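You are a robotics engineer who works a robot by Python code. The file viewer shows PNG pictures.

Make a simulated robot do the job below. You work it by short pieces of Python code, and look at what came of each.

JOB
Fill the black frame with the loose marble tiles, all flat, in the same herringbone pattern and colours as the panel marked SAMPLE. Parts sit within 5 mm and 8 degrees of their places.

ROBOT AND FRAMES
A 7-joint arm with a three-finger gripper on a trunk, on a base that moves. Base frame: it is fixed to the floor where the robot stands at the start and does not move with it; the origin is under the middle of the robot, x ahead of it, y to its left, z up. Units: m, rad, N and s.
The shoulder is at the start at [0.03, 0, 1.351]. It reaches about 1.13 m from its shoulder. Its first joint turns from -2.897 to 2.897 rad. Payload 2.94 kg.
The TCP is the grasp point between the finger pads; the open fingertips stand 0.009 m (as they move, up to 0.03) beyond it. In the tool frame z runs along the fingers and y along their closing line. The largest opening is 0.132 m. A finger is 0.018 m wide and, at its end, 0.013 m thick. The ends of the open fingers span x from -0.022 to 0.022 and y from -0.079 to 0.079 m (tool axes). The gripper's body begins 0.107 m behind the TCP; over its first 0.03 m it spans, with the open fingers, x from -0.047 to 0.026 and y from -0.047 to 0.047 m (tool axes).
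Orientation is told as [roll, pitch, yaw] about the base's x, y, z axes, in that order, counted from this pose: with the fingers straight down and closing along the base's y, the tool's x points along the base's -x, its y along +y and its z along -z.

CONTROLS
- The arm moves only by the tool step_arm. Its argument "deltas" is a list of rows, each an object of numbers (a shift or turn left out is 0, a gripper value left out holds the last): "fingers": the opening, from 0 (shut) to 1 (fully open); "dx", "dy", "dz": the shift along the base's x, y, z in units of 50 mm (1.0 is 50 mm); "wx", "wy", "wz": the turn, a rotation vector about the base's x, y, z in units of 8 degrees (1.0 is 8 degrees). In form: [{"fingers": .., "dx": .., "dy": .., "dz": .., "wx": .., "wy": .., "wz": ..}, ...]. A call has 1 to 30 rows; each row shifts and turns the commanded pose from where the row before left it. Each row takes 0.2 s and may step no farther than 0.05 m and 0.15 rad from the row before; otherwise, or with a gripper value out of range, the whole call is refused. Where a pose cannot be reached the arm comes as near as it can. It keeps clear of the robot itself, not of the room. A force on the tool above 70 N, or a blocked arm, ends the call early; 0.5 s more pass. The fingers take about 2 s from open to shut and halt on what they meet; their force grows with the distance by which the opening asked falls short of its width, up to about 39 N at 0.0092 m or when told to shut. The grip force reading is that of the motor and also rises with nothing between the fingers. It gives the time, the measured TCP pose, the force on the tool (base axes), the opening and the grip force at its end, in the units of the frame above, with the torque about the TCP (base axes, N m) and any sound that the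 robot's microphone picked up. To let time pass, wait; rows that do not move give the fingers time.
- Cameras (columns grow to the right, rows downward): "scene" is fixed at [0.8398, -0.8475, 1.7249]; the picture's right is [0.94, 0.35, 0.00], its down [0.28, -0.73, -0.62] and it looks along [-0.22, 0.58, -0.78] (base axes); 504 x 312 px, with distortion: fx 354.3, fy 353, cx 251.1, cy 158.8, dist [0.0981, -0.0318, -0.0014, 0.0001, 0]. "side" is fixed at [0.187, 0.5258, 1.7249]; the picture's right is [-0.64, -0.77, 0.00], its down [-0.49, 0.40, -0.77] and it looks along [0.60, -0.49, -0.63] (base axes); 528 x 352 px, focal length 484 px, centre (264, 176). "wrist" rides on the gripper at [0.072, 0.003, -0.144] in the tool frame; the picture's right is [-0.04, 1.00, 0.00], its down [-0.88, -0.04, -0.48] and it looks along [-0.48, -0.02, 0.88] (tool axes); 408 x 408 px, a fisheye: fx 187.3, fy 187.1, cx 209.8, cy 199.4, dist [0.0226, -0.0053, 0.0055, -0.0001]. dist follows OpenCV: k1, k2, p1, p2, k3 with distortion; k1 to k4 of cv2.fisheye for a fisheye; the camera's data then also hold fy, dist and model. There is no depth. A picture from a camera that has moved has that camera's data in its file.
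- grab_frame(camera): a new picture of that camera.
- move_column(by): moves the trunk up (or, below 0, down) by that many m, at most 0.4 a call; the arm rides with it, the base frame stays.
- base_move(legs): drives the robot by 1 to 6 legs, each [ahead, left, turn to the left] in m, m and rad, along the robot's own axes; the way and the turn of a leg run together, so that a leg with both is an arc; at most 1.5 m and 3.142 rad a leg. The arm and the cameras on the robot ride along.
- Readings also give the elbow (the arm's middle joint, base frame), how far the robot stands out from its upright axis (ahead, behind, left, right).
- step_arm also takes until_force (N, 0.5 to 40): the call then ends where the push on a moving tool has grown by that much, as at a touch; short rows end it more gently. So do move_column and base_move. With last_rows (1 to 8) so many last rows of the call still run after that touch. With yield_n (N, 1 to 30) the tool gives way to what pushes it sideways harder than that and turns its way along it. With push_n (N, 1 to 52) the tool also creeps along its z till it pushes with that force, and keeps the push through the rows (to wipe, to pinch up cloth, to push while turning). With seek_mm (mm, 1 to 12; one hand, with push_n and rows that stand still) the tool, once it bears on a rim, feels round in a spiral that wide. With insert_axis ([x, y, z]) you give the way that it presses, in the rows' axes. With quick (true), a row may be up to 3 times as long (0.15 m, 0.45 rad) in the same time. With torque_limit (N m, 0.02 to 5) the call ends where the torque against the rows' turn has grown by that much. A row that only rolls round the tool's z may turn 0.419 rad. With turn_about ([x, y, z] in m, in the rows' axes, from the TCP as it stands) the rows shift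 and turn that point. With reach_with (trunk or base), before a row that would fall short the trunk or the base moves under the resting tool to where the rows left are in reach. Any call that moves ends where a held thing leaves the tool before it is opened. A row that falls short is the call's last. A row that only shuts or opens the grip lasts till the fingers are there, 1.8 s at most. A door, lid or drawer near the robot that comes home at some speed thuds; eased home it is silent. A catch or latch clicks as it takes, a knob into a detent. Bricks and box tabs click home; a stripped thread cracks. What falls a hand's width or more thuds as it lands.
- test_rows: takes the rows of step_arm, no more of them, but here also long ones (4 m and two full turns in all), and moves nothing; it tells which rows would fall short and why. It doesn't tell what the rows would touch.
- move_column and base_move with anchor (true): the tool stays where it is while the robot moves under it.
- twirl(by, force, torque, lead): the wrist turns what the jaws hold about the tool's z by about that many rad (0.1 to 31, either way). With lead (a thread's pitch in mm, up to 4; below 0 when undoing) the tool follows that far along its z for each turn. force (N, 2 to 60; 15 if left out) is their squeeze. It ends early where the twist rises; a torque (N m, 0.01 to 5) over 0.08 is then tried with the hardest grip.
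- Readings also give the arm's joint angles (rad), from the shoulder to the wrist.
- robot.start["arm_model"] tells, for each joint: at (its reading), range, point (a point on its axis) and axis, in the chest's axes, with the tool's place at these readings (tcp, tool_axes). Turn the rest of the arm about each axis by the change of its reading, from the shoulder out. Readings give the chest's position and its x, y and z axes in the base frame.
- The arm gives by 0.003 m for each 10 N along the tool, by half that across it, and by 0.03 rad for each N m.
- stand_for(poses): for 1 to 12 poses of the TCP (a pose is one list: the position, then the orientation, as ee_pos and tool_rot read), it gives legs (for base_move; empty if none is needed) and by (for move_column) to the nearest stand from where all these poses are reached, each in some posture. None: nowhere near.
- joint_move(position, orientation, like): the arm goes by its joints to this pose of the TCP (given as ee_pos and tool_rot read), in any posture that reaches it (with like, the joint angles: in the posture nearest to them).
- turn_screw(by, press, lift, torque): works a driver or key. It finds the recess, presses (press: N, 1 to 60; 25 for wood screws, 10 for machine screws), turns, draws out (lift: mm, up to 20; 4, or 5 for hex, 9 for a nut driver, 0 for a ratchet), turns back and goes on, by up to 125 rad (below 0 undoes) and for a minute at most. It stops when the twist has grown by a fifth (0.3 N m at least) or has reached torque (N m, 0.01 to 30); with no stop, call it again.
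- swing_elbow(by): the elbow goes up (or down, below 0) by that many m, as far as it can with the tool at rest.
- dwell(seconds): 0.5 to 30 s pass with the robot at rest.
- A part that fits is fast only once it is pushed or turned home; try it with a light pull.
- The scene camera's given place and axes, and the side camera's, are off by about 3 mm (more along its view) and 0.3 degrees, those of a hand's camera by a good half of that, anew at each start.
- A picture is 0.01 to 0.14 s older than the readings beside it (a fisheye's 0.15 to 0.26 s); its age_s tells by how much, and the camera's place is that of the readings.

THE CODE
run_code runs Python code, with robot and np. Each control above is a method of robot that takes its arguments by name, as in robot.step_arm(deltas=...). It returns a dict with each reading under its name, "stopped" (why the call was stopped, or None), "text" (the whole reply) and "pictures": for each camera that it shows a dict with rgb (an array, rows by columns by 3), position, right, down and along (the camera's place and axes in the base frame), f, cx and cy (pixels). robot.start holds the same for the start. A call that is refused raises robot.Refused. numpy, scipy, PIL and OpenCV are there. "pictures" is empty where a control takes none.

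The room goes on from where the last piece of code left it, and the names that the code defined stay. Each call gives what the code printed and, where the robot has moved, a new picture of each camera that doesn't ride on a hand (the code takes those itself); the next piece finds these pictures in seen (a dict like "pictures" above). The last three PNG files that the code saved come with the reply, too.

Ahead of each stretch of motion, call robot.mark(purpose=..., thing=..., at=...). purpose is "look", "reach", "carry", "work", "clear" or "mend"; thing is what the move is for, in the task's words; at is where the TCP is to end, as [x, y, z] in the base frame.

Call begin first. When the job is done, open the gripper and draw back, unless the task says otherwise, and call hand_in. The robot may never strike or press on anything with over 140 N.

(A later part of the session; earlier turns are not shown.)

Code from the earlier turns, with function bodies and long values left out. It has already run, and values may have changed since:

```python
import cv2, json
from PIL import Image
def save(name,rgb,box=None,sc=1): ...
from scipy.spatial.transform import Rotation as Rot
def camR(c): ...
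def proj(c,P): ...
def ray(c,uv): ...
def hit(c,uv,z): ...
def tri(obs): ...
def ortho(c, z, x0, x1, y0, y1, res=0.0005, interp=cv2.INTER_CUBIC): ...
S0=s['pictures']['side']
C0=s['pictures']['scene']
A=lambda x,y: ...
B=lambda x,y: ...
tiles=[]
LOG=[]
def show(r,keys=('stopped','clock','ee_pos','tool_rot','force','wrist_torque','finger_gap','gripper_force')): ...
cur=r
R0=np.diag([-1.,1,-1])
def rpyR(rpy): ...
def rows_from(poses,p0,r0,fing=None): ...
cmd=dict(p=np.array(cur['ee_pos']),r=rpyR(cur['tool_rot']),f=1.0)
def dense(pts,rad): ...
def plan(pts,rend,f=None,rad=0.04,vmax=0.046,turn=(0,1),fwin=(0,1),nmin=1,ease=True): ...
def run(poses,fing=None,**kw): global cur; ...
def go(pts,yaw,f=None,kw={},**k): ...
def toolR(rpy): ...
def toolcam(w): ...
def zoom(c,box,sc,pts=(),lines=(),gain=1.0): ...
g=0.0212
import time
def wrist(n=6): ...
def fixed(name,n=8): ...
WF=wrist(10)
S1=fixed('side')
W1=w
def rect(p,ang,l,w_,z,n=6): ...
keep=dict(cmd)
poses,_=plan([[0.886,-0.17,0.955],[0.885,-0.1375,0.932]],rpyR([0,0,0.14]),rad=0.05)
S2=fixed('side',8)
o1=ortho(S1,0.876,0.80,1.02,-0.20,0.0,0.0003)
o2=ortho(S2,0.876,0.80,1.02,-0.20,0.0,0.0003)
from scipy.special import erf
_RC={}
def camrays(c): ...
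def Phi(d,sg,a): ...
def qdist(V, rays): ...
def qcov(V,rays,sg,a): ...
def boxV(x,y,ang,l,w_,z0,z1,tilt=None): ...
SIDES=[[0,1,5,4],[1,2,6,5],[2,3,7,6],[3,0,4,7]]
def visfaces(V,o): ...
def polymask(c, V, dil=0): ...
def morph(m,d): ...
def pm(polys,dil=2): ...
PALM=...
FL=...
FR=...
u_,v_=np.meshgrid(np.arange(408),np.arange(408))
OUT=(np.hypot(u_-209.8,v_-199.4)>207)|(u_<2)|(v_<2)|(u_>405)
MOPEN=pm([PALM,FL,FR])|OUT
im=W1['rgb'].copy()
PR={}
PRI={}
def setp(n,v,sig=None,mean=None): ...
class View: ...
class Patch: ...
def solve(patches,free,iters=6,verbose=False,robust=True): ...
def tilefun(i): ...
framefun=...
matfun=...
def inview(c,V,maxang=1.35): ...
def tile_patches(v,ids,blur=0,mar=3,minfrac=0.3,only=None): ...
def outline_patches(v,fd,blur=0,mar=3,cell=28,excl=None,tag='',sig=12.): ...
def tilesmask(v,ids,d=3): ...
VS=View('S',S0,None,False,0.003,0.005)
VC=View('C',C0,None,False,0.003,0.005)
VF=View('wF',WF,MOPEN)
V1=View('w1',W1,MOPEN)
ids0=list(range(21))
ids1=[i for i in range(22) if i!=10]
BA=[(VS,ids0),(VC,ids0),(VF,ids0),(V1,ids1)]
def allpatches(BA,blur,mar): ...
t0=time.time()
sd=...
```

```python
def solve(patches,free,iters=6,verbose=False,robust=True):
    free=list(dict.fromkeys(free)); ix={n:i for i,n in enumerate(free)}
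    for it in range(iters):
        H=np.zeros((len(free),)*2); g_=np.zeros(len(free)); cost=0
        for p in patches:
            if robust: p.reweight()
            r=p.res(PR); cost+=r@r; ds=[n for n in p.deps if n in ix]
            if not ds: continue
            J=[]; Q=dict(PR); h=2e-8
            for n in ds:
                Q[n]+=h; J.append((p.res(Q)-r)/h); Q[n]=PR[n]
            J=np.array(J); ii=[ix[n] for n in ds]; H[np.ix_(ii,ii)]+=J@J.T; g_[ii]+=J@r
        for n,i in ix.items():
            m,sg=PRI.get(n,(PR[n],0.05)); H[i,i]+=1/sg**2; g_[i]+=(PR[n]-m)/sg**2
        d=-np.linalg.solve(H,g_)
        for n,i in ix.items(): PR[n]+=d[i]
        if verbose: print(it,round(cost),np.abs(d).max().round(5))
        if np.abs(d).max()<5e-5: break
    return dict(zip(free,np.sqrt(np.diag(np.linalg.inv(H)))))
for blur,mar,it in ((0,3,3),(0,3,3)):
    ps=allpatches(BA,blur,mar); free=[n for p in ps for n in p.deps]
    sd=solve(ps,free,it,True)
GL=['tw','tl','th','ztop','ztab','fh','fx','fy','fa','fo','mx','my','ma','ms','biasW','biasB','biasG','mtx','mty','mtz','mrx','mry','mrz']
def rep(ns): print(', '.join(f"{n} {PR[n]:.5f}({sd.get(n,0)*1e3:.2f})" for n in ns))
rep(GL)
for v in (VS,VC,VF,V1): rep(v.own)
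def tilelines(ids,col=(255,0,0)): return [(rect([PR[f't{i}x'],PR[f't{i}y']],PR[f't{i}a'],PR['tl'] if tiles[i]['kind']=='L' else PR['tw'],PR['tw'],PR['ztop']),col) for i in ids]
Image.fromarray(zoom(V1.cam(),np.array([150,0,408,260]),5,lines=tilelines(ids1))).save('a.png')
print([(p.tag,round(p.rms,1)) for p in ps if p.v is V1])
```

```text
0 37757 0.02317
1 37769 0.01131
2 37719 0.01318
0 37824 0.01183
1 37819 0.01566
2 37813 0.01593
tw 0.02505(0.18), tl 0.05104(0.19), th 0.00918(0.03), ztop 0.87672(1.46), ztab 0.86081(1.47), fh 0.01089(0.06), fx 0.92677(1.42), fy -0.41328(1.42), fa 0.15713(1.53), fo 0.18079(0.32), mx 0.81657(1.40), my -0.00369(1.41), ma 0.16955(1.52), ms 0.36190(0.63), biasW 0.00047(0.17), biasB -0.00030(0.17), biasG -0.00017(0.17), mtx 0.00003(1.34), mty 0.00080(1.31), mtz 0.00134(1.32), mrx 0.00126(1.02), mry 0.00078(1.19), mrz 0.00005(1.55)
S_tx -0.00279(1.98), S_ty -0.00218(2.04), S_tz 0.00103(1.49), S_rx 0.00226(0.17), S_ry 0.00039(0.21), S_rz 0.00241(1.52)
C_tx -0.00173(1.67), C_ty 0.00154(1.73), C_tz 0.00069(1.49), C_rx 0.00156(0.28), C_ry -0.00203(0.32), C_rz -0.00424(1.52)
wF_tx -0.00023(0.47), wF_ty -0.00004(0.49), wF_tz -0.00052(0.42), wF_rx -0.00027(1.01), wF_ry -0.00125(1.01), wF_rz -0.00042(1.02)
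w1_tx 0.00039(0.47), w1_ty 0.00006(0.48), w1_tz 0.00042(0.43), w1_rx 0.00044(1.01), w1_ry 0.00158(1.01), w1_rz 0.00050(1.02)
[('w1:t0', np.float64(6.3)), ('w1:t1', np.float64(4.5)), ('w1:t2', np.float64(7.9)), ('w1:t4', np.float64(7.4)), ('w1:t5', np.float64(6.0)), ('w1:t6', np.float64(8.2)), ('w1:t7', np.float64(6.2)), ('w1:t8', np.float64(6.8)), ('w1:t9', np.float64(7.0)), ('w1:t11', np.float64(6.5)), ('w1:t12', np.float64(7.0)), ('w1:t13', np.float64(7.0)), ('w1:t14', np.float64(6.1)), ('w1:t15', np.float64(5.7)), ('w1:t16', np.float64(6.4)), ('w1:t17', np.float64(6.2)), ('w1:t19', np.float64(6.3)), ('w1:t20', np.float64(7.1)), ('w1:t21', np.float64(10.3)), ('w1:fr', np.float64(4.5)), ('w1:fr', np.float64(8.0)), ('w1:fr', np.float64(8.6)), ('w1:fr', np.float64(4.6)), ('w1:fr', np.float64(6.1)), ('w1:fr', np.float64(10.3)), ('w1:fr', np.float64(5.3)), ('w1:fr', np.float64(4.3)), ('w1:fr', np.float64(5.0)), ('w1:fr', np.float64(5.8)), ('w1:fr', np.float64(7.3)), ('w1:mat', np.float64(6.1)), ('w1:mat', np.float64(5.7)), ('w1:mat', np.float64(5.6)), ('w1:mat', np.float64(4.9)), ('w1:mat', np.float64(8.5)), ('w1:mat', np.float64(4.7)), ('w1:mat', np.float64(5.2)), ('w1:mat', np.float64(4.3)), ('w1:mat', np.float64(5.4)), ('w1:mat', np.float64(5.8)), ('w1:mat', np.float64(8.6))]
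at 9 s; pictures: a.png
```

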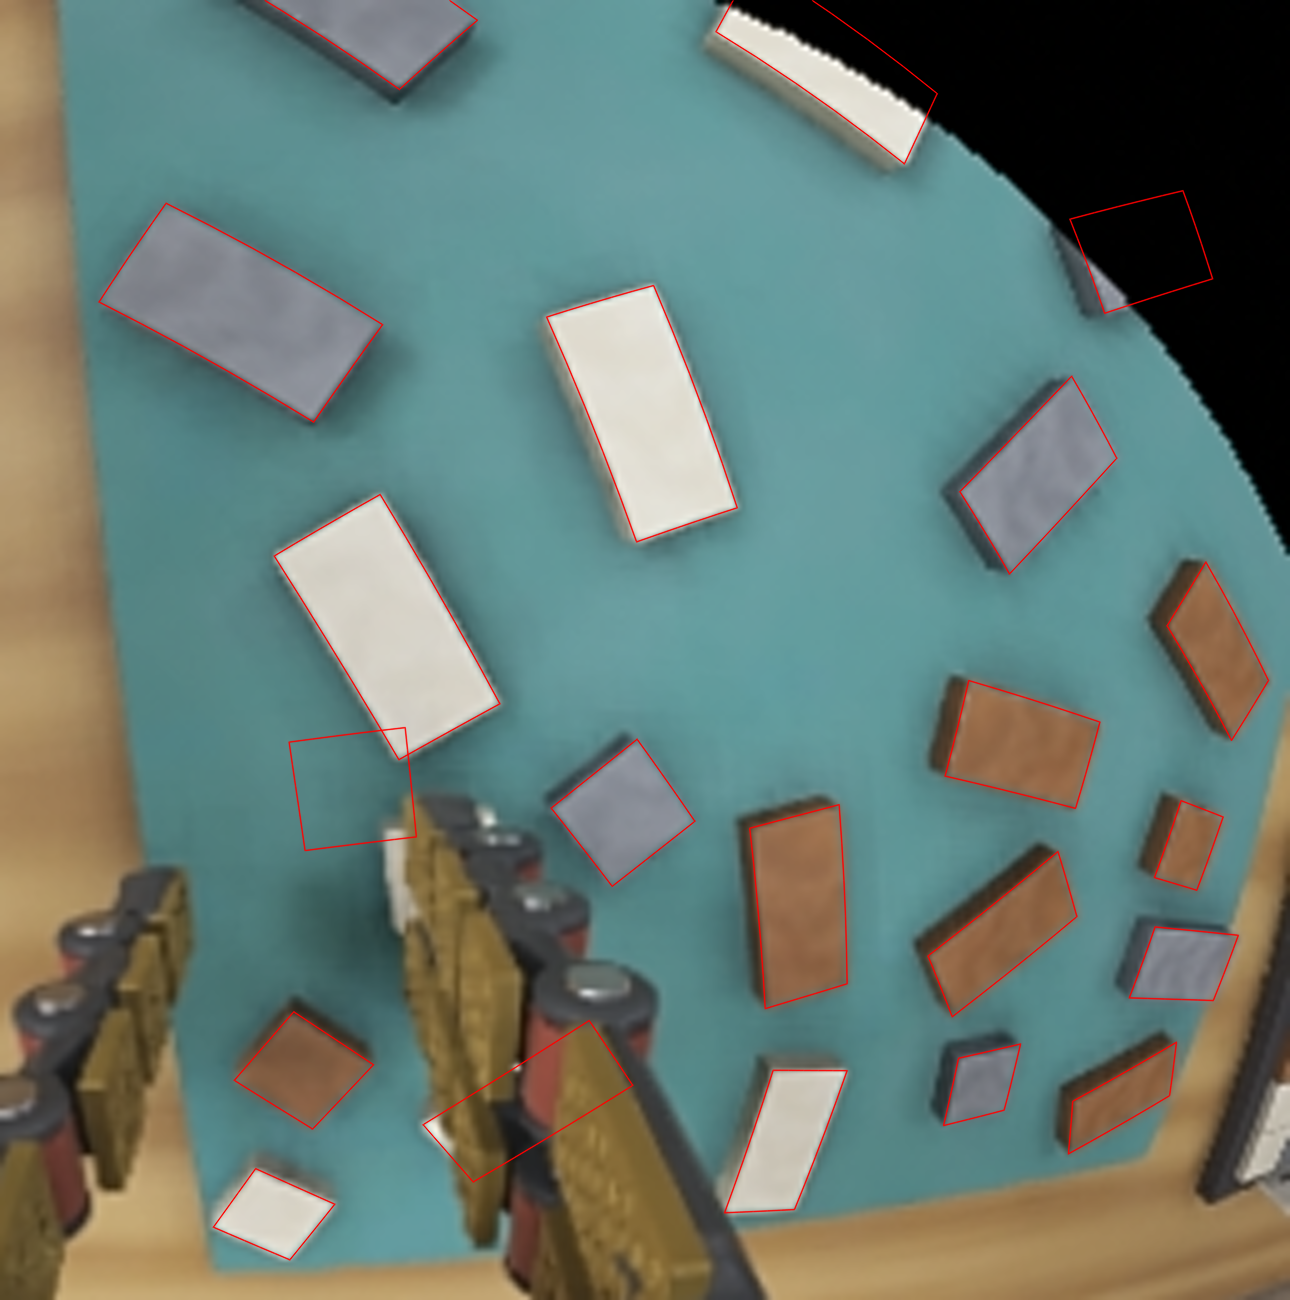

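```python
setp('fi',0.157,0.004); setp('fd',0.005,0.003)
wellfun=(lambda P:boxV(P['fx'],P['fy'],P['fa'],P['fi'],P['fi'],P['ztab']+P['fh']-P['fd'],P['ztab']+P['fh'])),['fx','fy','fa','fi','ztab','fh','fd']
class WellPatch(Patch):
    def design(s,P):
        Rw,o=s.v.pose(P); V=(s.fun(P)-o)@Rw
        dt=qdist(V[:4],s.rays); db=qdist(V[4:],s.rays)
        cov=lambda d:(lambda p:(p[:,0]+p[:,2]-1)*(p[:,1]+p[:,3]-1))(Phi(d,s.sg,s.a))
        op=cov(dt); fl=cov(np.minimum(dt,db)); 
        return np.stack([1-op,op-fl,fl,fl*np.exp(-np.maximum(db.min(1),0)/4)],1),2
def well_patches(v,mar=3,cell=28,excl=None):
    c=v.cam(); V=wellfun[0](PR)
    reg=polymask(c,V[:4],mar)&~(polymask(c,V[:4],-mar)&polymask(c,V[4:],-mar))&~v.mask&polymask(c,framefun[0](PR)[:4],-2)
    if excl is not None: reg&=~excl
    idx=np.flatnonzero(reg); W=reg.shape[1]; key=(idx%W)//cell*100+(idx//W)//cell
    return [WellPatch(v,wellfun[0],wellfun[1],idx[key==k],tag=v.name+':well',sig=6.) for k in np.unique(key) if (key==k).sum()>45]
for _ in range(2):
    pw=well_patches(VF)+well_patches(V1)+well_patches(VC); sd=solve(pw,['fi','fd'],6); rep(['fi','fd'])
for v in (VF,V1,VC):
    sd=solve(well_patches(v),['fi','fd'],6); rep(['fi','fd'])
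sd=solve(pw,['fi','fd'],6)
# shifted square from the side camera
VS2=View('S',S2,None,False,0.003,0.005) if False else None
import copy
def sameview(v,c,mask=None):
    u=copy.copy(v); u.c=c; u.img=c['f32']; u.mask=mask if mask is not None else np.zeros(c['rgb'].shape[:2],bool); return u
VS2=sameview(VS,S2)
setp('t21x',0.885); setp('t21y',-0.107); setp('t21a',0.24)
for blur in (0.8,0):
    sd=solve(tile_patches(VS2,ids1,blur,2,only=[21]),['t21x','t21y','t21a'],8); rep(['t21x','t21y','t21a'])
V=wellfun[0](PR)
L=[(rect([PR['fx'],PR['fy']],PR['fa'],PR['fi'],PR['fi'],z,20),col) for z,col in ((V[0,2],(255,0,0)),(V[4,2],(0,255,0)))]+[(rect([PR['fx'],PR['fy']],PR['fa'],PR['fo'],PR['fo'],V[0,2],20),(255,0,0))]
Image.fromarray(np.hstack([zoom(VF.cam(),np.array([130,105,280,240]),6,gain=1.8),zoom(VF.cam(),np.array([130,105,280,240]),6,lines=L,gain=1.8)])).save('a.png')
Image.fromarray(zoom(V1.cam(),np.array([180,120,310,230]),8,lines=tilelines(ids1))).save('b.png')
def tpoly(i):
    return boxV(PR[f't{i}x'],PR[f't{i}y'],PR[f't{i}a'],PR['tl'] if tiles[i]['kind']=='L' else PR['tw'],PR['tw'],0,0)[:4,:2]
def pdist(A,B):
    def sep(A,B):
        best=-1
        for P,Q in ((A,B),(B,A)):
            for k in range(len(P)):
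                e=P[(k+1)%len(P)]-P[k]; n=np.array([e[1],-e[0]]); n/=np.linalg.norm(n)
                if n@(P[k]-P.mean(0))<0: n=-n
                best=max(best,((Q-P[k])@n).min())
        return best
    return sep(A,B)
def fingerpolys(x,y,yaw,gap):
    c,s_=np.cos(yaw),np.sin(yaw); R=np.array([[c,-s_],[s_,c]])
    two=np.array([[0.022,0.0125],[0.022,gap/2+0.013],[-0.022,gap/2+0.013],[-0.022,0.0125]]); one=np.array([[0.009,-0.0125],[-0.009,-0.0125],[-0.009,-gap/2-0.013],[0.009,-gap/2-0.013]])
    return [P@R.T+[x,y] for P in (two,one)]
def clearance(i,yaw,gap,ids):
    F=fingerpolys(PR[f't{i}x'],PR[f't{i}y'],yaw,gap)
    return min([(pdist(f,tpoly(j)),j) for f in F for j in ids if j!=i]+[(1,-1)])
wrap=lambda a:(a+np.pi)%(2*np.pi)-np.pi
for i in ids1:
    n=2 if tiles[i]['kind']=='L' else 4
    print(i,tiles[i]['col'],tiles[i]['kind'],round(PR[f't{i}x'],4),round(PR[f't{i}y'],4),[(round(np.degrees(wrap(PR[f't{i}a']+k*2*np.pi/n))),round(clearance(i,PR[f't{i}a']+k*2*np.pi/n,0.036,ids1)[0]*1e3),clearance(i,PR[f't{i}a']+k*2*np.pi/n,0.036,ids1)[1]) for k in range(n)])
```

```text
fi 0.15781(0.03), fd 0.00498(0.06)
fi 0.15780(0.03), fd 0.00498(0.06)
fi 0.15819(0.05), fd 0.00671(0.16)
fi 0.15712(0.06), fd 0.00444(0.07)
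fi 0.15807(0.10), fd 0.00537(0.21)
t21x 0.88564(0.19), t21y -0.10391(0.18), t21a 0.25105(20.25)
t21x 0.88568(0.12), t21y -0.10424(0.11), t21a 0.26559(10.89)
0 B L 0.9316 0.1539 [(-59, 7, 6), (121, 2, 6)]
1 G S 0.93 0.0777 [(-74, 2, 7), (16, 14, 0), (106, -3, 7), (-164, 6, 7)]
2 W L 0.9546 0.0109 [(4, 23, 3), (-176, 23, 8)]
3 W L 0.9462 -0.0713 [(-47, 16, 5), (133, 5, 5)]
4 W S 0.9901 -0.135 [(-115, 1, 5), (-25, 19, 3), (65, 1, 5), (155, 11, 5)]
5 B S 0.9414 -0.1312 [(-122, 0, 4), (-32, 4, 3), (58, 1, 4), (148, 4, 3)]
6 G L 0.8797 0.1545 [(-86, -2, 0), (94, -5, 11)]
7 B L 0.881 0.0614 [(-44, 1, 1), (136, 3, 12)]
8 B L 0.8831 -0.0111 [(23, 8, 7), (-157, 6, 9)]
9 G S 0.8659 -0.0651 [(-42, -3, 8), (48, 0, 21), (138, 2, 21), (-132, -7, 21)]
11 B S 0.8416 0.1306 [(-90, -5, 6), (0, 3, 6), (90, -4, 6), (180, 10, 6)]
12 B L 0.8287 0.0458 [(-89, -2, 7), (91, 7, 7)]
13 W L 0.8321 -0.1237 [(37, 23, 17), (-143, 16, 21)]
14 B L 0.7832 0.1176 [(-117, 8, 11), (63, 14, 11)]
15 G L 0.7595 0.0306 [(-36, 21, 12), (144, 26, 18)]
16 W L 0.7768 -0.076 [(30, 27, 13), (-150, 19, 17)]
17 G L 0.7676 -0.1606 [(-117, 15, 13), (63, 27, 13)]
18 G L 0.6851 0.0584 [(-54, 20, 15), (126, 32, 19)]
19 W L 0.6773 -0.0405 [(-109, 48, 20), (71, 49, 16)]
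20 G L 0.6891 -0.1479 [(-124, 30, 17), (56, 31, 17)]
21 W S 0.8857 -0.1042 [(15, -5, 9), (105, -2, 13), (-165, -3, 9), (-75, -2, 13)]
at 9 s; pictures: a.png, b.png
```

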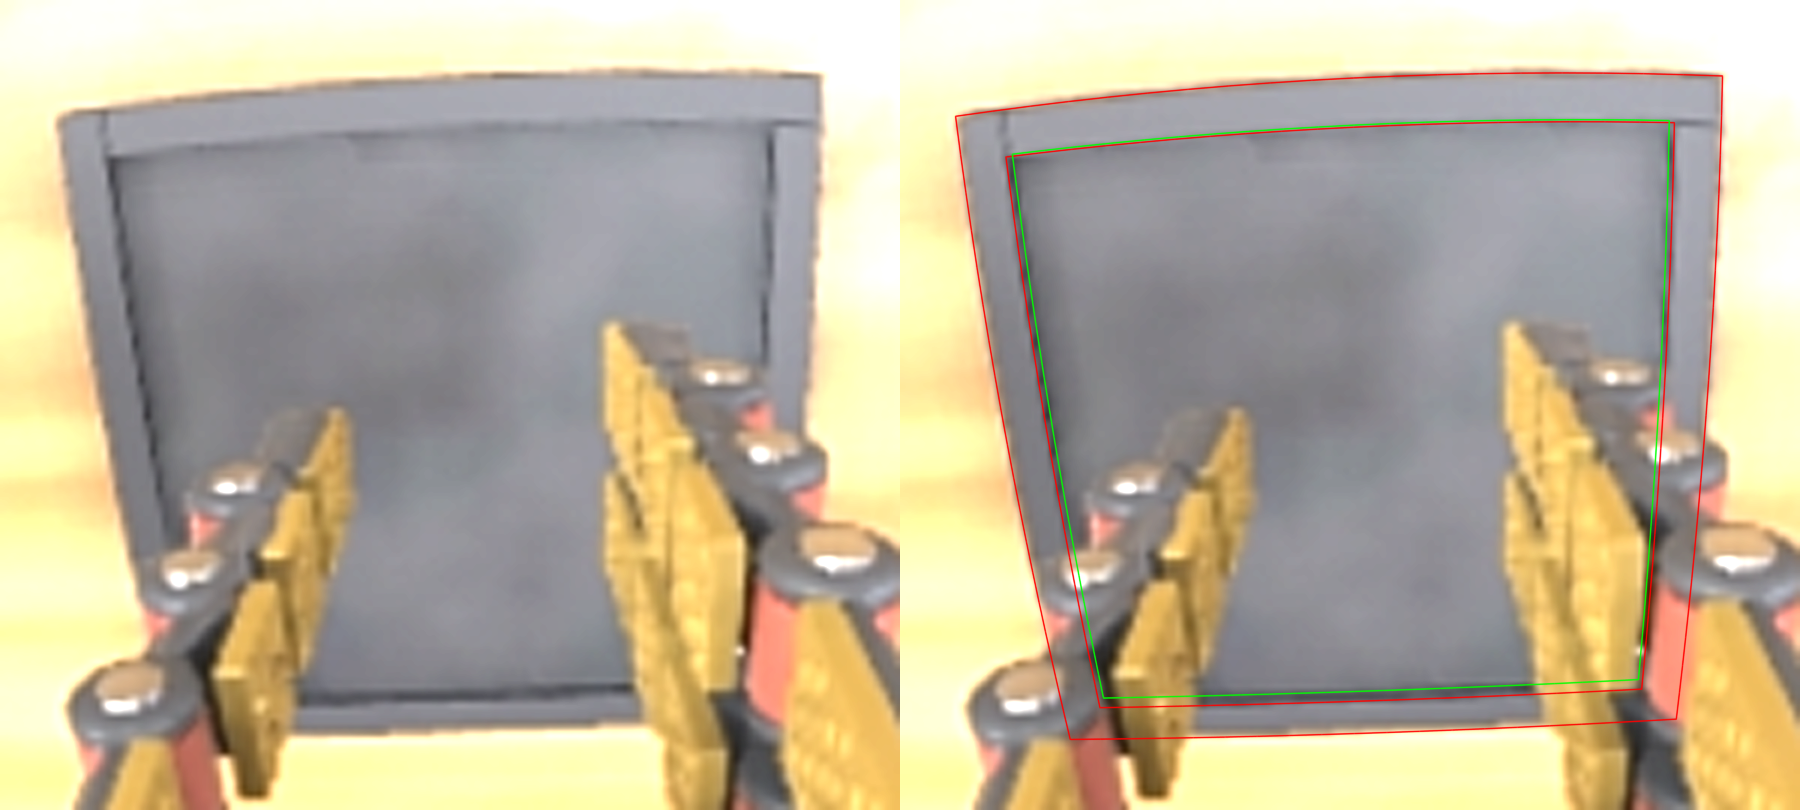

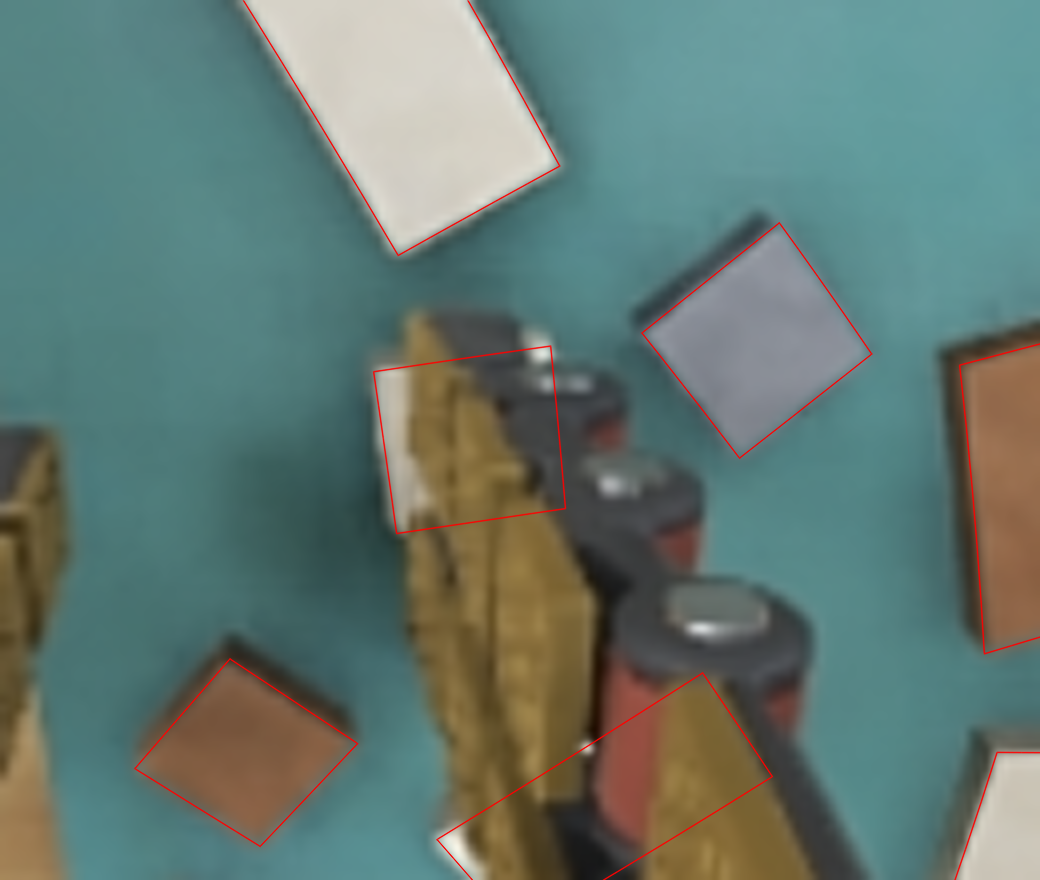

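```python
# slots: colour, kind, row, col (centre in cells), direction of the long side ('V' = along rows away from the robot)
SL=[('W','S',0,0,'S'),('B','L',0,1.5,'H'),('B','L',1,0.5,'H'),('B','S',2,0,'S'),('G','L',3.5,0,'V'),('G','L',2.5,1,'V'),('G','L',1.5,2,'V'),('G','L',0.5,3,'V'),('G','S',0,4,'S'),('W','S',0,5,'S'),
('W','L',1,4.5,'H'),('W','L',2,3.5,'H'),('W','L',3,2.5,'H'),('W','L',4,1.5,'H'),('W','L',5,0.5,'H'),('B','S',5,2,'S'),('B','L',4.5,3,'V'),('B','L',3.5,4,'V'),('B','L',2.5,5,'V'),('G','S',4,5,'S'),('G','L',5,4.5,'H')]
def f2w(a,b):  # frame coords (a ahead, b left) -> base
    c,s_=np.cos(PR['fa']),np.sin(PR['fa']); return np.array([PR['fx']+a*c-b*s_,PR['fy']+a*s_+b*c])
def w2f(p):
    c,s_=np.cos(PR['fa']),np.sin(PR['fa']); d=np.array(p[:2])-[PR['fx'],PR['fy']]; return np.array([d[0]*c+d[1]*s_,-d[0]*s_+d[1]*c])
def nominal(k): return np.array([(2.5-SL[k][2])*0.026,(2.5-SL[k][3])*0.026])
def placeyaws(k): return [PR['fa']+np.radians(d) for d in {'S':(0,90,-90),'H':(90,-90),'V':(0,)}[SL[k][4]]]
from functools import lru_cache
opts={i:[wrap(PR[f't{i}a']+k*2*np.pi/(2 if tiles[i]['kind']=='L' else 4)) for k in range(2 if tiles[i]['kind']=='L' else 4)] for i in ids1}
opts={i:[y for y in v if abs(y)<2.2] for i,v in opts.items()}
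CL={(i,y):{j:clearance(i,y,0.036,[j])[0] for j in ids1 if j!=i} for i in ids1 for y in opts[i]}
beam={(frozenset(ids1),0.14):(0,[])}
for k,sl in enumerate(SL):
    nb={}
    for (rem,y0),(c0,seq) in beam.items():
        for i in rem:
            if (tiles[i]['col'],tiles[i]['kind'])!=sl[:2]: continue
            for y in opts[i]:
                cl=min([CL[i,y][j] for j in rem if j!=i]+[1])
                pen=max(0,0.006-cl)*1500
                for yp in placeyaws(k):
                    d1,d2=abs(y-y0),abs(yp-y); c=c0+pen+d1+d2+2*max(0,d1-1.5)+2*max(0,d2-1.5)
                    key=(rem-{i},yp)
                    if key not in nb or nb[key][0]>c: nb[key]=(c,seq+[(i,y,yp,cl)])
    beam=nb
best=min(beam.values(),key=lambda v:v[0]); SEQ=best[1]; print(best[0])
for k,(i,y,yp,cl) in enumerate(SEQ): print(k,SL[k],i,round(np.degrees(y)),round(np.degrees(yp)),round(cl*1e3))
# camera on the hand: nominal mount and correction from the pads
NP_=np.array([0.072,0.003,-0.144]); NR=camR(dict(right=[-0.044,0.999,0.001],down=[-0.879,-0.0385,-0.475],along=[-0.4744,-0.0218,0.880])).T
def mount(P=None):
    P=PR if P is None else P
    return NR@cv2.Rodrigues(np.array([P['mrx'],P['mry'],P['mrz']]))[0], NP_+NR@np.array([P['mtx'],P['mty'],P['mtz']])
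def tcam(c,P=None):
    Rm,om=mount(P); d=dict(c); d.update(position=om,right=Rm[:,0],down=Rm[:,1],along=Rm[:,2]); return d
def tcp(v):
    Rw,o=v.pose(PR); Rm,om=mount(); Rt=Rw@Rm.T; return o-Rt@om, Rot.from_matrix(Rt@R0)
for v in (VF,V1): p,r_=tcp(v); print(p,r_.as_euler('xyz'),'ee',v.c['ee'],v.c['rot'],'cmd',v.c['cmd'])
pts=[([[0.009,-g,0.0297],[-0.009,-g,0.0297],[0.022,g,0.0297],[0.004,g,0.0297],[-0.004,g,0.0297],[-0.022,g,0.0297]],(255,0,0))]
Image.fromarray(np.hstack([zoom(tcam(W1),np.array([170,150,250,210]),11,pts,gain=1.3),zoom(tcam(WF),np.array([170,150,250,210]),11,pts,gain=1.3)])).save('a.png')
save('b.png',W1['rgb'],(120,150,310,300),8)
```

```text
44.3037317204904
0 ('W', 'S', 0, 0, 'S') 4 -25 9 19
1 ('B', 'L', 0, 1.5, 'H') 8 23 99 8
2 ('B', 'L', 1, 0.5, 'H') 12 91 99 7
3 ('B', 'S', 2, 0, 'S') 5 58 99 13
4 ('G', 'L', 3.5, 0, 'V') 17 63 9 27
5 ('G', 'L', 2.5, 1, 'V') 20 56 9 43
6 ('G', 'L', 1.5, 2, 'V') 15 -36 9 29
7 ('G', 'L', 0.5, 3, 'V') 18 -54 9 42
8 ('G', 'S', 0, 4, 'S') 9 -42 9 8
9 ('W', 'S', 0, 5, 'S') 21 15 9 13
10 ('W', 'L', 1, 4.5, 'H') 16 30 99 27
11 ('W', 'L', 2, 3.5, 'H') 13 37 99 85
12 ('W', 'L', 3, 2.5, 'H') 2 4 -81 23
13 ('W', 'L', 4, 1.5, 'H') 3 -47 -81 93
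14 ('W', 'L', 5, 0.5, 'H') 19 -109 -81 137
15 ('B', 'S', 5, 2, 'S') 11 0 9 3
16 ('B', 'L', 4.5, 3, 'V') 14 63 9 53
17 ('B', 'L', 3.5, 4, 'V') 7 -44 9 1
18 ('B', 'L', 2.5, 5, 'V') 0 -59 9 7
19 ('G', 'S', 4, 5, 'S') 1 16 99 29
20 ('G', 'L', 5, 4.5, 'H') 6 94 99 1000
[ 0.89114 -0.40982  0.99216] [-0.00073  0.00022  0.15749] ee [ 0.892  -0.4094  0.9933] [-0.001  0.     0.157] cmd [ 0.89 -0.41  0.99]
[ 0.88472 -0.13675  0.93205] [-0.00421  0.00126  0.13923] ee [ 0.8835 -0.1388  0.9314] [-0.007  0.002  0.138] cmd [ 0.885  -0.1375  0.932 ]
at 9 s; pictures: a.png, b.png
```

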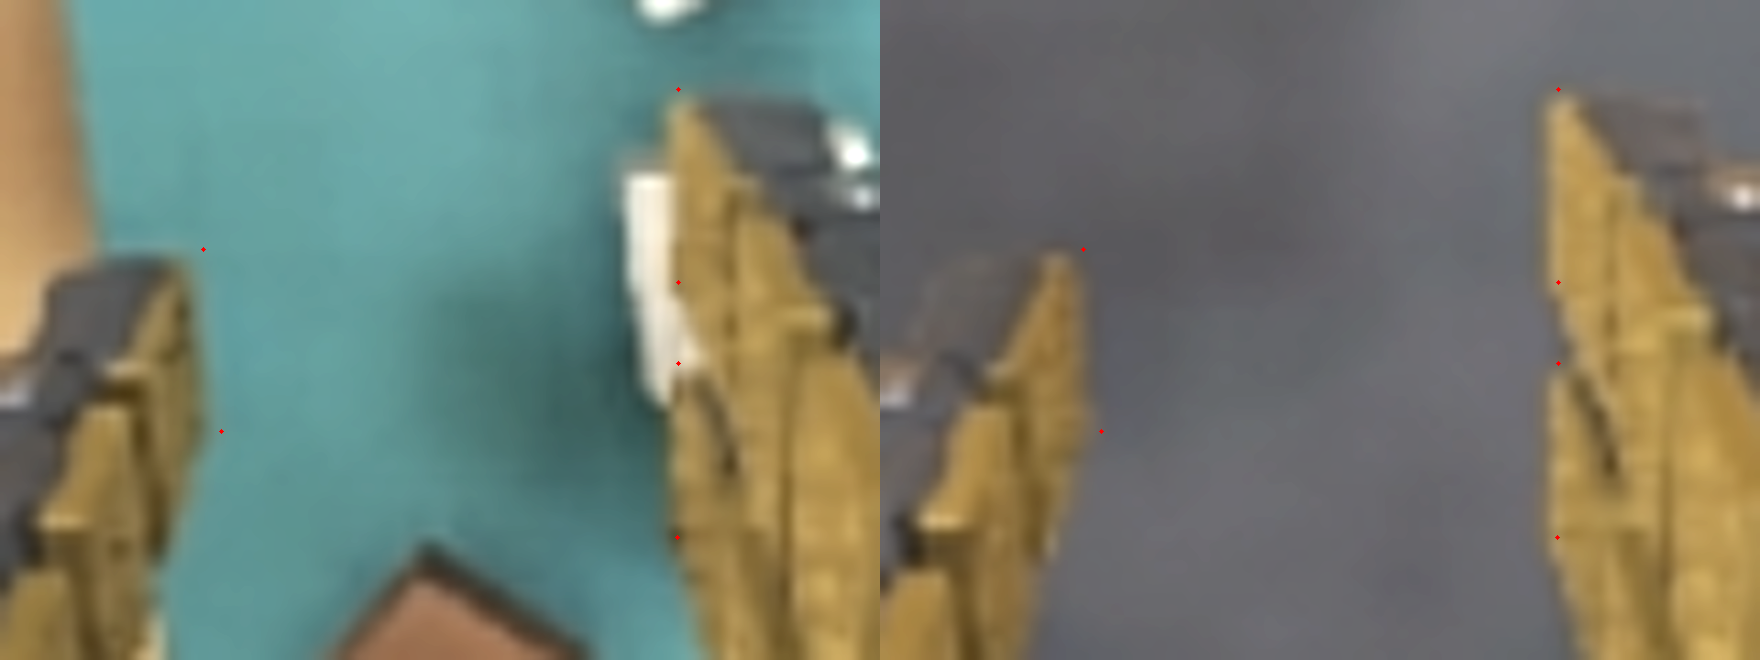

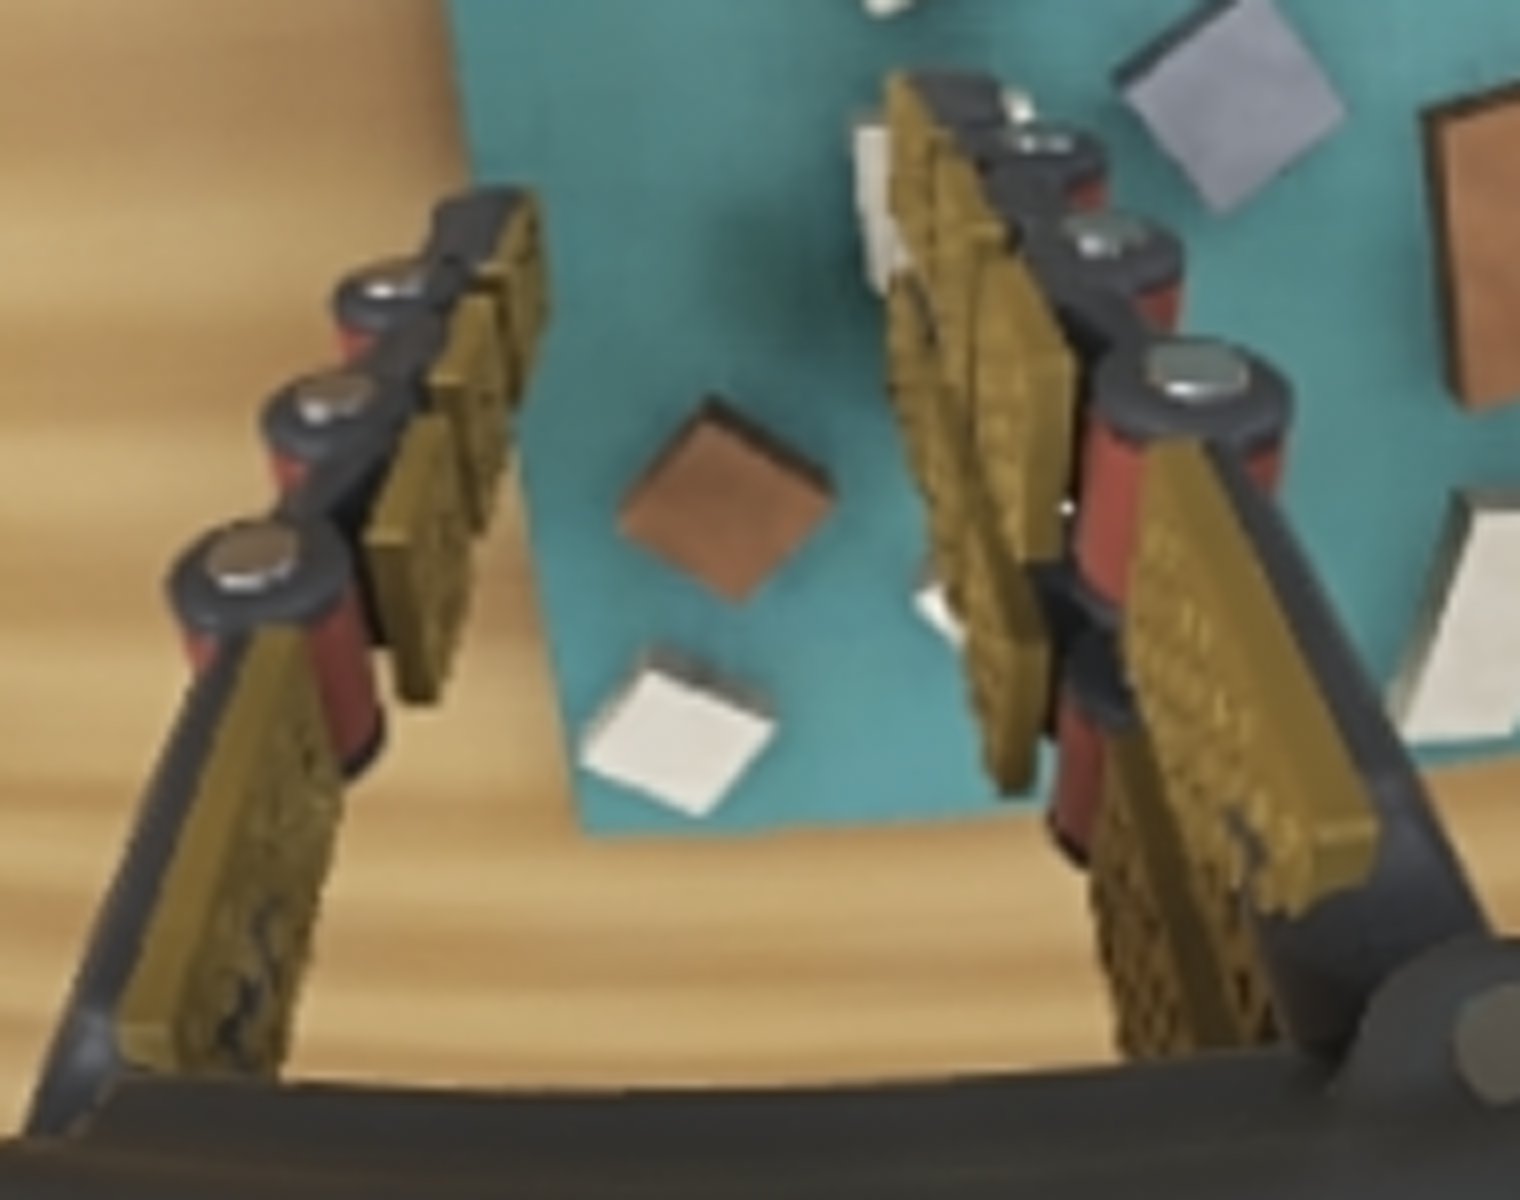

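```python
class Pseudo:
    def __init__(s,f,deps,tag='pseudo'): s.f=f; s.deps=deps; s.tag=tag; s.v=None; s.rms=0
    def res(s,P): return np.atleast_1d(s.f(P))
    def reweight(s): pass
MNT=['mtx','mty','mtz','mrx','mry','mrz']
uv_tip=proj(tcam(W1),[0,0,0.0297])[0]+[-1.35,0.0]
PADS=Pseudo(lambda P:(proj(tcam(W1,P),[0,0,0.0297])[0]-uv_tip)/0.15,MNT)
ps=allpatches(BA,0,3); ps=[p for p in ps if p.tag!='w1:t21']+[PADS]
sd=solve(ps,[n for p in ps for n in p.deps],3); rep(GL)
for v in (VF,V1): p,r_=tcp(v); print(p,r_.as_euler('xyz'),'ee',v.c['ee'],v.c['rot'],'cmd',v.c['cmd'])
GO=0.036/0.1325
i=4; tp=np.array([PR['t4x'],PR['t4y']]); yaw=wrap(PR['t4a']+np.pi/2); print(tp,np.degrees(yaw))
robot.mark(purpose='reach',thing='white square marble tile',at=[tp[0],tp[1],0.902])
r=go([[tp[0]-0.015,tp[1],0.935],[tp[0],tp[1],0.921]],yaw,f=GO,rad=0.03,vmax=0.03,turn=(0,0.9))
show(r)
w=wrist(6); W2=w
save('a.png',w['rgb'],None,3)
```

```text
tw 0.02505(0.18), tl 0.05103(0.19), th 0.00917(0.03), ztop 0.87676(1.40), ztab 0.86085(1.41), fh 0.01089(0.06), fx 0.92665(0.77), fy -0.41200(0.54), fa 0.15738(1.51), fo 0.18076(0.32), mx 0.81637(0.77), my -0.00249(0.68), ma 0.16980(1.50), ms 0.36186(0.63), biasW 0.00047(0.17), biasB -0.00030(0.17), biasG -0.00017(0.17), mtx 0.00132(0.25), mty 0.00081(0.27), mtz 0.00132(1.31), mrx 0.00127(1.01), mry 0.00101(1.17), mrz -0.00013(1.54)
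[ 0.89119 -0.40987  0.99216] [-0.00085  0.00022  0.15747] ee [ 0.892  -0.4094  0.9933] [-0.001  0.     0.157] cmd [ 0.89 -0.41  0.99]
[ 0.88468 -0.13683  0.93206] [-0.00434  0.00127  0.1392 ] ee [ 0.8835 -0.1388  0.9314] [-0.007  0.002  0.138] cmd [ 0.885  -0.1375  0.932 ]
[ 0.98989 -0.13373] -24.791870799559234
{'stopped': None, 'clock': 11.0, 'ee_pos': [0.9896, -0.1356, 0.9212], 'tool_rot': [0.002, 0.0, -0.431], 'force': [0.7, -0.3, -0.9], 'wrist_torque': [0.03, 0.01, 0.01], 'finger_gap': 0.0368, 'gripper_force': 0.0}
at 11 s; pictures: scene, side, a.png
```

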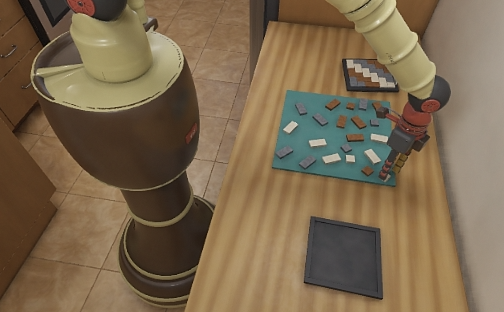

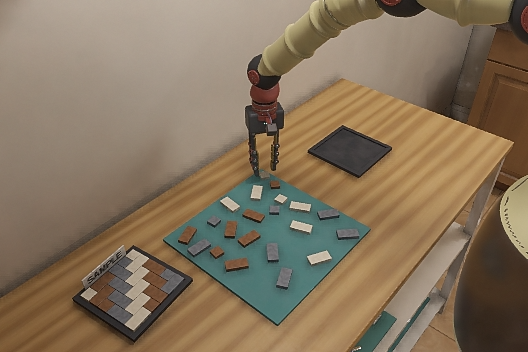

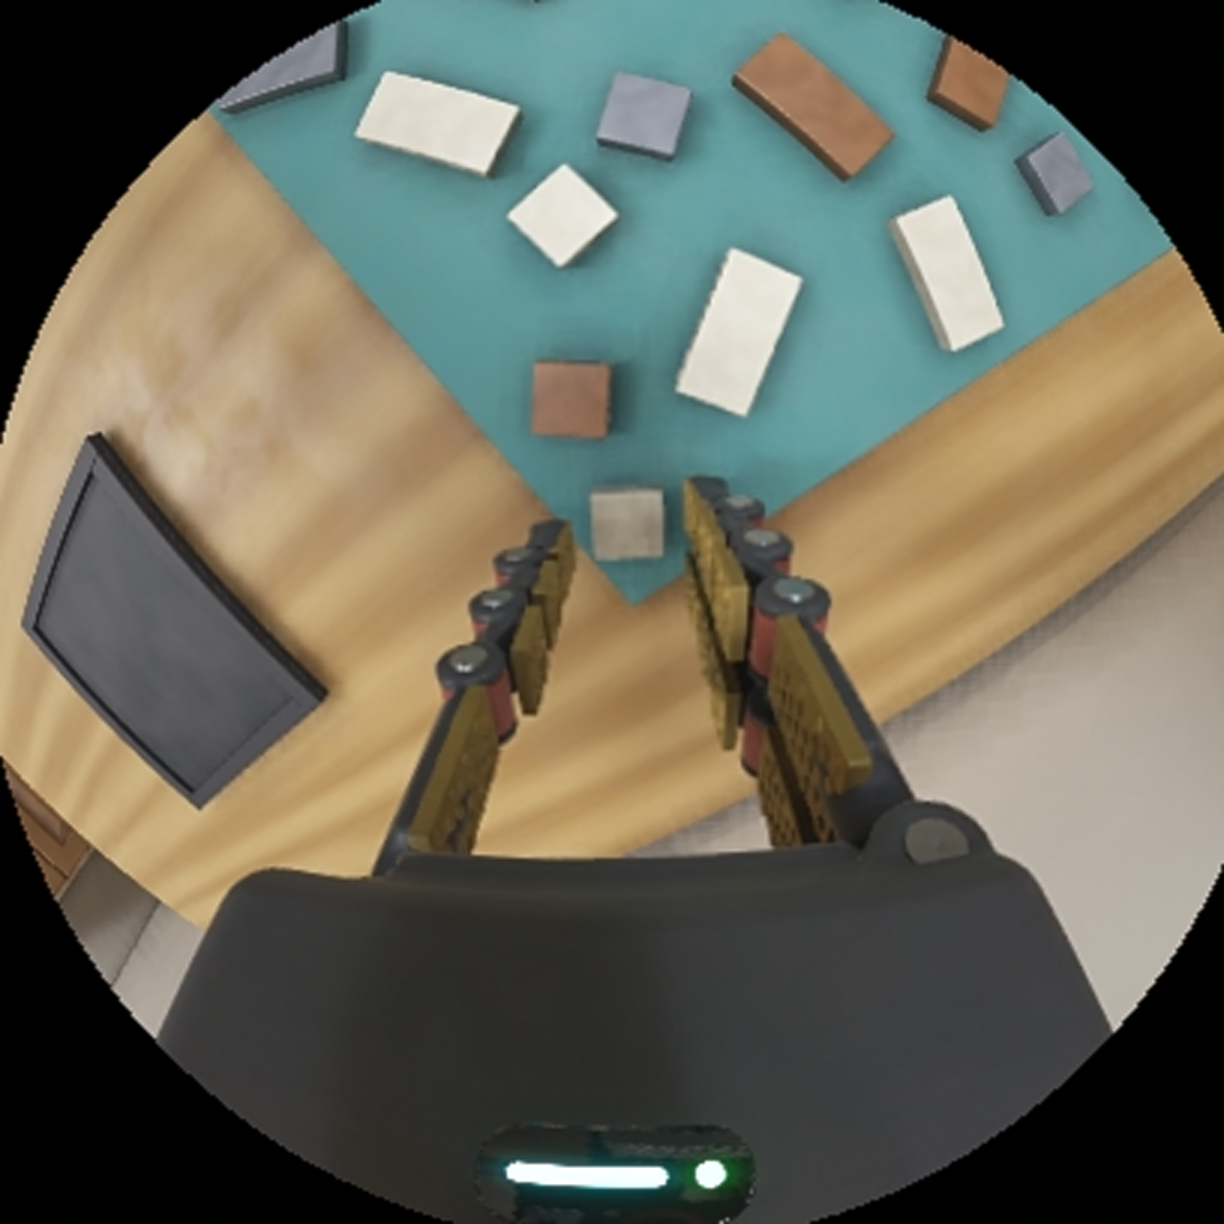

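```python
def fmask(gap,dil=2):
    d=(0.0424-gap)/2*1000*3
    L=[(x+d*np.interp(y,[520,570,660,715,745,860],[1.02,1.1,1.6,1.35,1.3,0.1]),y) for x,y in FL]
    Rr=[(x-d*np.interp(y,[476,530,590,640,750,800,850],[1.05,1.25,1.6,1.5,1.25,0.5,0.0]) if x>720 else x-d*np.interp(y,[476,600,650,750],[1.05,0.97,1.1,1.3]),y) for x,y in FR]
    return pm([PALM,L,Rr],dil)|OUT
V2=View('w2',W2,fmask(W2['gap']))
def localize(v,ids,frame=True,mat=True,coarse=True,excl=None):
    global sd
    for blur,mar,it in (((1.2,4,3),) if coarse else ())+((0,3,4),):
        ps=tile_patches(v,ids,blur,mar)
        if frame: ps+=outline_patches(v,framefun,blur,mar,tag='fr',excl=excl)
        if mat: ps+=outline_patches(v,matfun,blur,mar,excl=tilesmask(v,ids),tag='mat',cell=50)
        sd=solve(ps,v.own,it)
    return ps
ps=localize(V2,ids1); print([(p.tag[3:],round(float(p.rms),1)) for p in ps])
BA.append((V2,ids1))
ps=allpatches(BA,0,3); ps=[p for p in ps if p.tag!='w1:t21']+[PADS]
sd=solve(ps,[n for p in ps for n in p.deps],3); rep(GL)
def tell(v):
    p,r_=tcp(v); print(v.name,'tcp',p,r_.as_euler('xyz'),'| -cmd mm',((p-v.c['cmd'])*1e3).round(2),((r_*v.c['cmdr'].inv()).as_rotvec()*1e3).round(1),'| -ee',((p-v.c['ee'])*1e3).round(2),'| own',np.round([PR[n]*1e3 for n in v.own],2))
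for v in (VF,V1,V2): tell(v)
im=W2['rgb'].copy(); im[V2.mask]=im[V2.mask]//2+np.array([100,0,0],np.uint8); c=V2.cam(); c['rgb']=im
Image.fromarray(zoom(c,np.array([100,0,380,300]),4,lines=tilelines(ids1))).save('a.png')
print(PR['t4x'],PR['t4y'],wrap(PR['t4a']+np.pi/2))
# knuckle pin of the near right finger at three openings
tc=tcam(W2)
for gp,uv in ((0.1319,(705/2-.25,428/2-.25)),(0.0424,(813/3-1/3,589/3-1/3)),(0.0368,(795/3-1/3,590/3-1/3))):
    d=ray(tc,uv)[0]; print(gp,tc['position']+d*(0.0245-tc['position'][0])/d[0])
```

```text
[('t1', 6.4), ('t2', 7.1), ('t3', 8.4), ('t4', 9.3), ('t5', 9.0), ('t7', 6.5), ('t8', 7.5), ('t9', 7.2), ('t13', 8.8), ('t17', 6.9), ('t21', 26.3), ('fr', 6.6), ('fr', 6.5), ('fr', 9.8), ('fr', 10.6), ('fr', 15.6), ('fr', 11.7), ('fr', 7.5), ('fr', 5.9), ('fr', 4.0), ('fr', 6.6), ('fr', 6.3), ('fr', 5.6), ('mat', 5.6), ('mat', 5.6), ('mat', 6.9), ('mat', 7.0), ('mat', 5.6), ('mat', 9.0), ('mat', 5.5), ('mat', 3.3), ('mat', 3.8), ('mat', 5.9), ('mat', 5.1), ('mat', 5.0), ('mat', 4.9)]
tw 0.02500(0.18), tl 0.05100(0.19), th 0.00917(0.03), ztop 0.87711(1.22), ztab 0.86133(1.23), fh 0.01097(0.05), fx 0.92609(0.63), fy -0.41188(0.49), fa 0.15797(1.41), fo 0.18049(0.27), mx 0.81552(0.66), my -0.00270(0.53), ma 0.17075(1.40), ms 0.36147(0.55), biasW 0.00041(0.17), biasB -0.00025(0.17), biasG -0.00016(0.17), mtx 0.00145(0.23), mty 0.00100(0.25), mtz 0.00058(1.19), mrx 0.00191(0.84), mry 0.00051(1.03), mrz -0.00028(1.41)
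wF tcp [ 0.89101 -0.40972  0.99162] [-0.00053 -0.00077  0.15815] | -cmd mm [1.01 0.28 1.62] [-0.4 -0.8 -1.9] | -ee [-0.99 -0.32 -1.68] | own [-0.49 -0.04 -1.14  0.08 -2.2   0.23]
w1 tcp [ 0.88435 -0.13702  0.93163] [-0.00394  0.00022  0.14001] | -cmd mm [-0.65  0.48 -0.37] [-3.9 -0.3  0. ] | -ee [0.85 1.78 0.23] | own [-0.12 -0.33 -0.07  0.85  0.58  1.28]
w2 tcp [ 0.98936 -0.13402  0.92102] [ 0.00317  0.00399 -0.43072] | -cmd mm [-0.53 -0.29  0.02] [4.5 2.3 2. ] | -ee [-0.24  1.58 -0.18] | own [ 0.82  0.31  1.11  0.69  2.38 -1.31]
0.9892077902189255 -0.1338089624413546 -0.4329162213113831
0.1319 [ 0.0245   0.07504 -0.07907]
0.0424 [ 0.0245   0.03538 -0.05649]
0.0368 [ 0.0245   0.03192 -0.05662]
at 11 s; pictures: a.png
```

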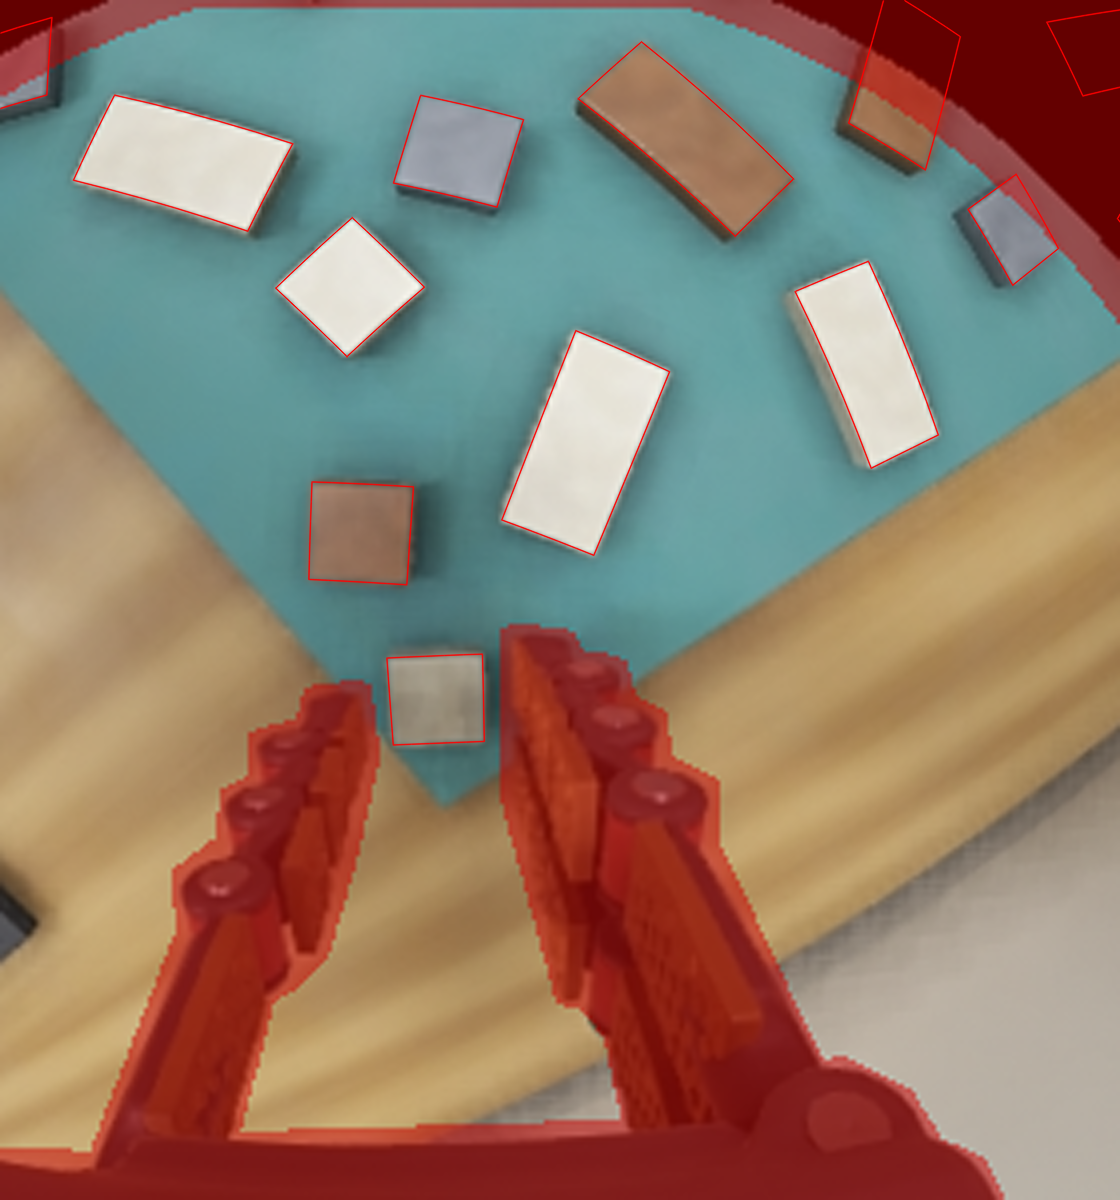

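```python
def corrected(v,ptarget,rtarget):
    # command that should bring the measured pose to the target
    p,r_=tcp(v); return v.c['cmd']+(np.array(ptarget)-p), (rtarget*r_.inv())*v.c['cmdr']
yaw=wrap(PR['t4a']+np.pi/2)
pc,rc=corrected(V2,[PR['t4x'],PR['t4y'],0.901],rpyR([0,0,yaw]))
poses,_=plan([pc],rc,vmax=0.006,ease=False)
poses+=[(pc-[0,0,0.0007*k],rc) for k in range(1,10)]
r=run(poses,None,until_force=2.0); print(r['text'])
W3=wrist(6); V3=View('w3',W3,fmask(W3['gap'])); ps=localize(V3,ids1); tell(V3)
print('tip length',tcp(V3)[0][2]-(PR['ztop']-PR['th']))
save('a.png',W3['rgb'],(130,110,300,260),7)
```

```text
clock: 13.3
ee_pos: [0.9909, -0.1343, 0.8976]
tool_rot: [-0.006, -0.003, -0.441]
force: [0.3, -0.4, 0.2]
wrist_torque: [-0.01, 0.03, 0.01]
finger_gap: 0.0368
gripper_force: 0.0
joint angles: [-0.168, 1.028, 0.456, 0.902, -0.009, 0.75, 0.614]
elbow: [0.6714, -0.1858, 1.4451]
joints allow a turn about the tool's z of: [2.269, -3.491]
trunk travel left (down, up): [-0.415, 0.125]
robot x, y, heading: [0.2326, -0.2593, 0.007]
stands out: [0.818, 0.289, 0.276, 0.27]
chest position: [0.2415, -0.2563, 1.3494]
chest axes: [[1.0, 0.0016, -0.0068], [-0.0016, 1.0, -0.002], [0.0068, 0.002, 1.0]]
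stopped in row 9: the force on the tool changed by as much as was asked; the commanded pose now lies on the row's line, as far along as the tool got
w3 tcp [ 0.99015 -0.13414  0.89923] [-0.00312 -0.00449 -0.43731] | -cmd mm [ 0.41 -0.63  4.56] [-0.2 -0.5 -2.4] | -ee [-0.75  0.16  1.63] | own [-0.8   0.65  1.3   2.29 -1.74  0.37]
tip length 0.0312909113392722
at 13 s; pictures: scene, side, a.png
```

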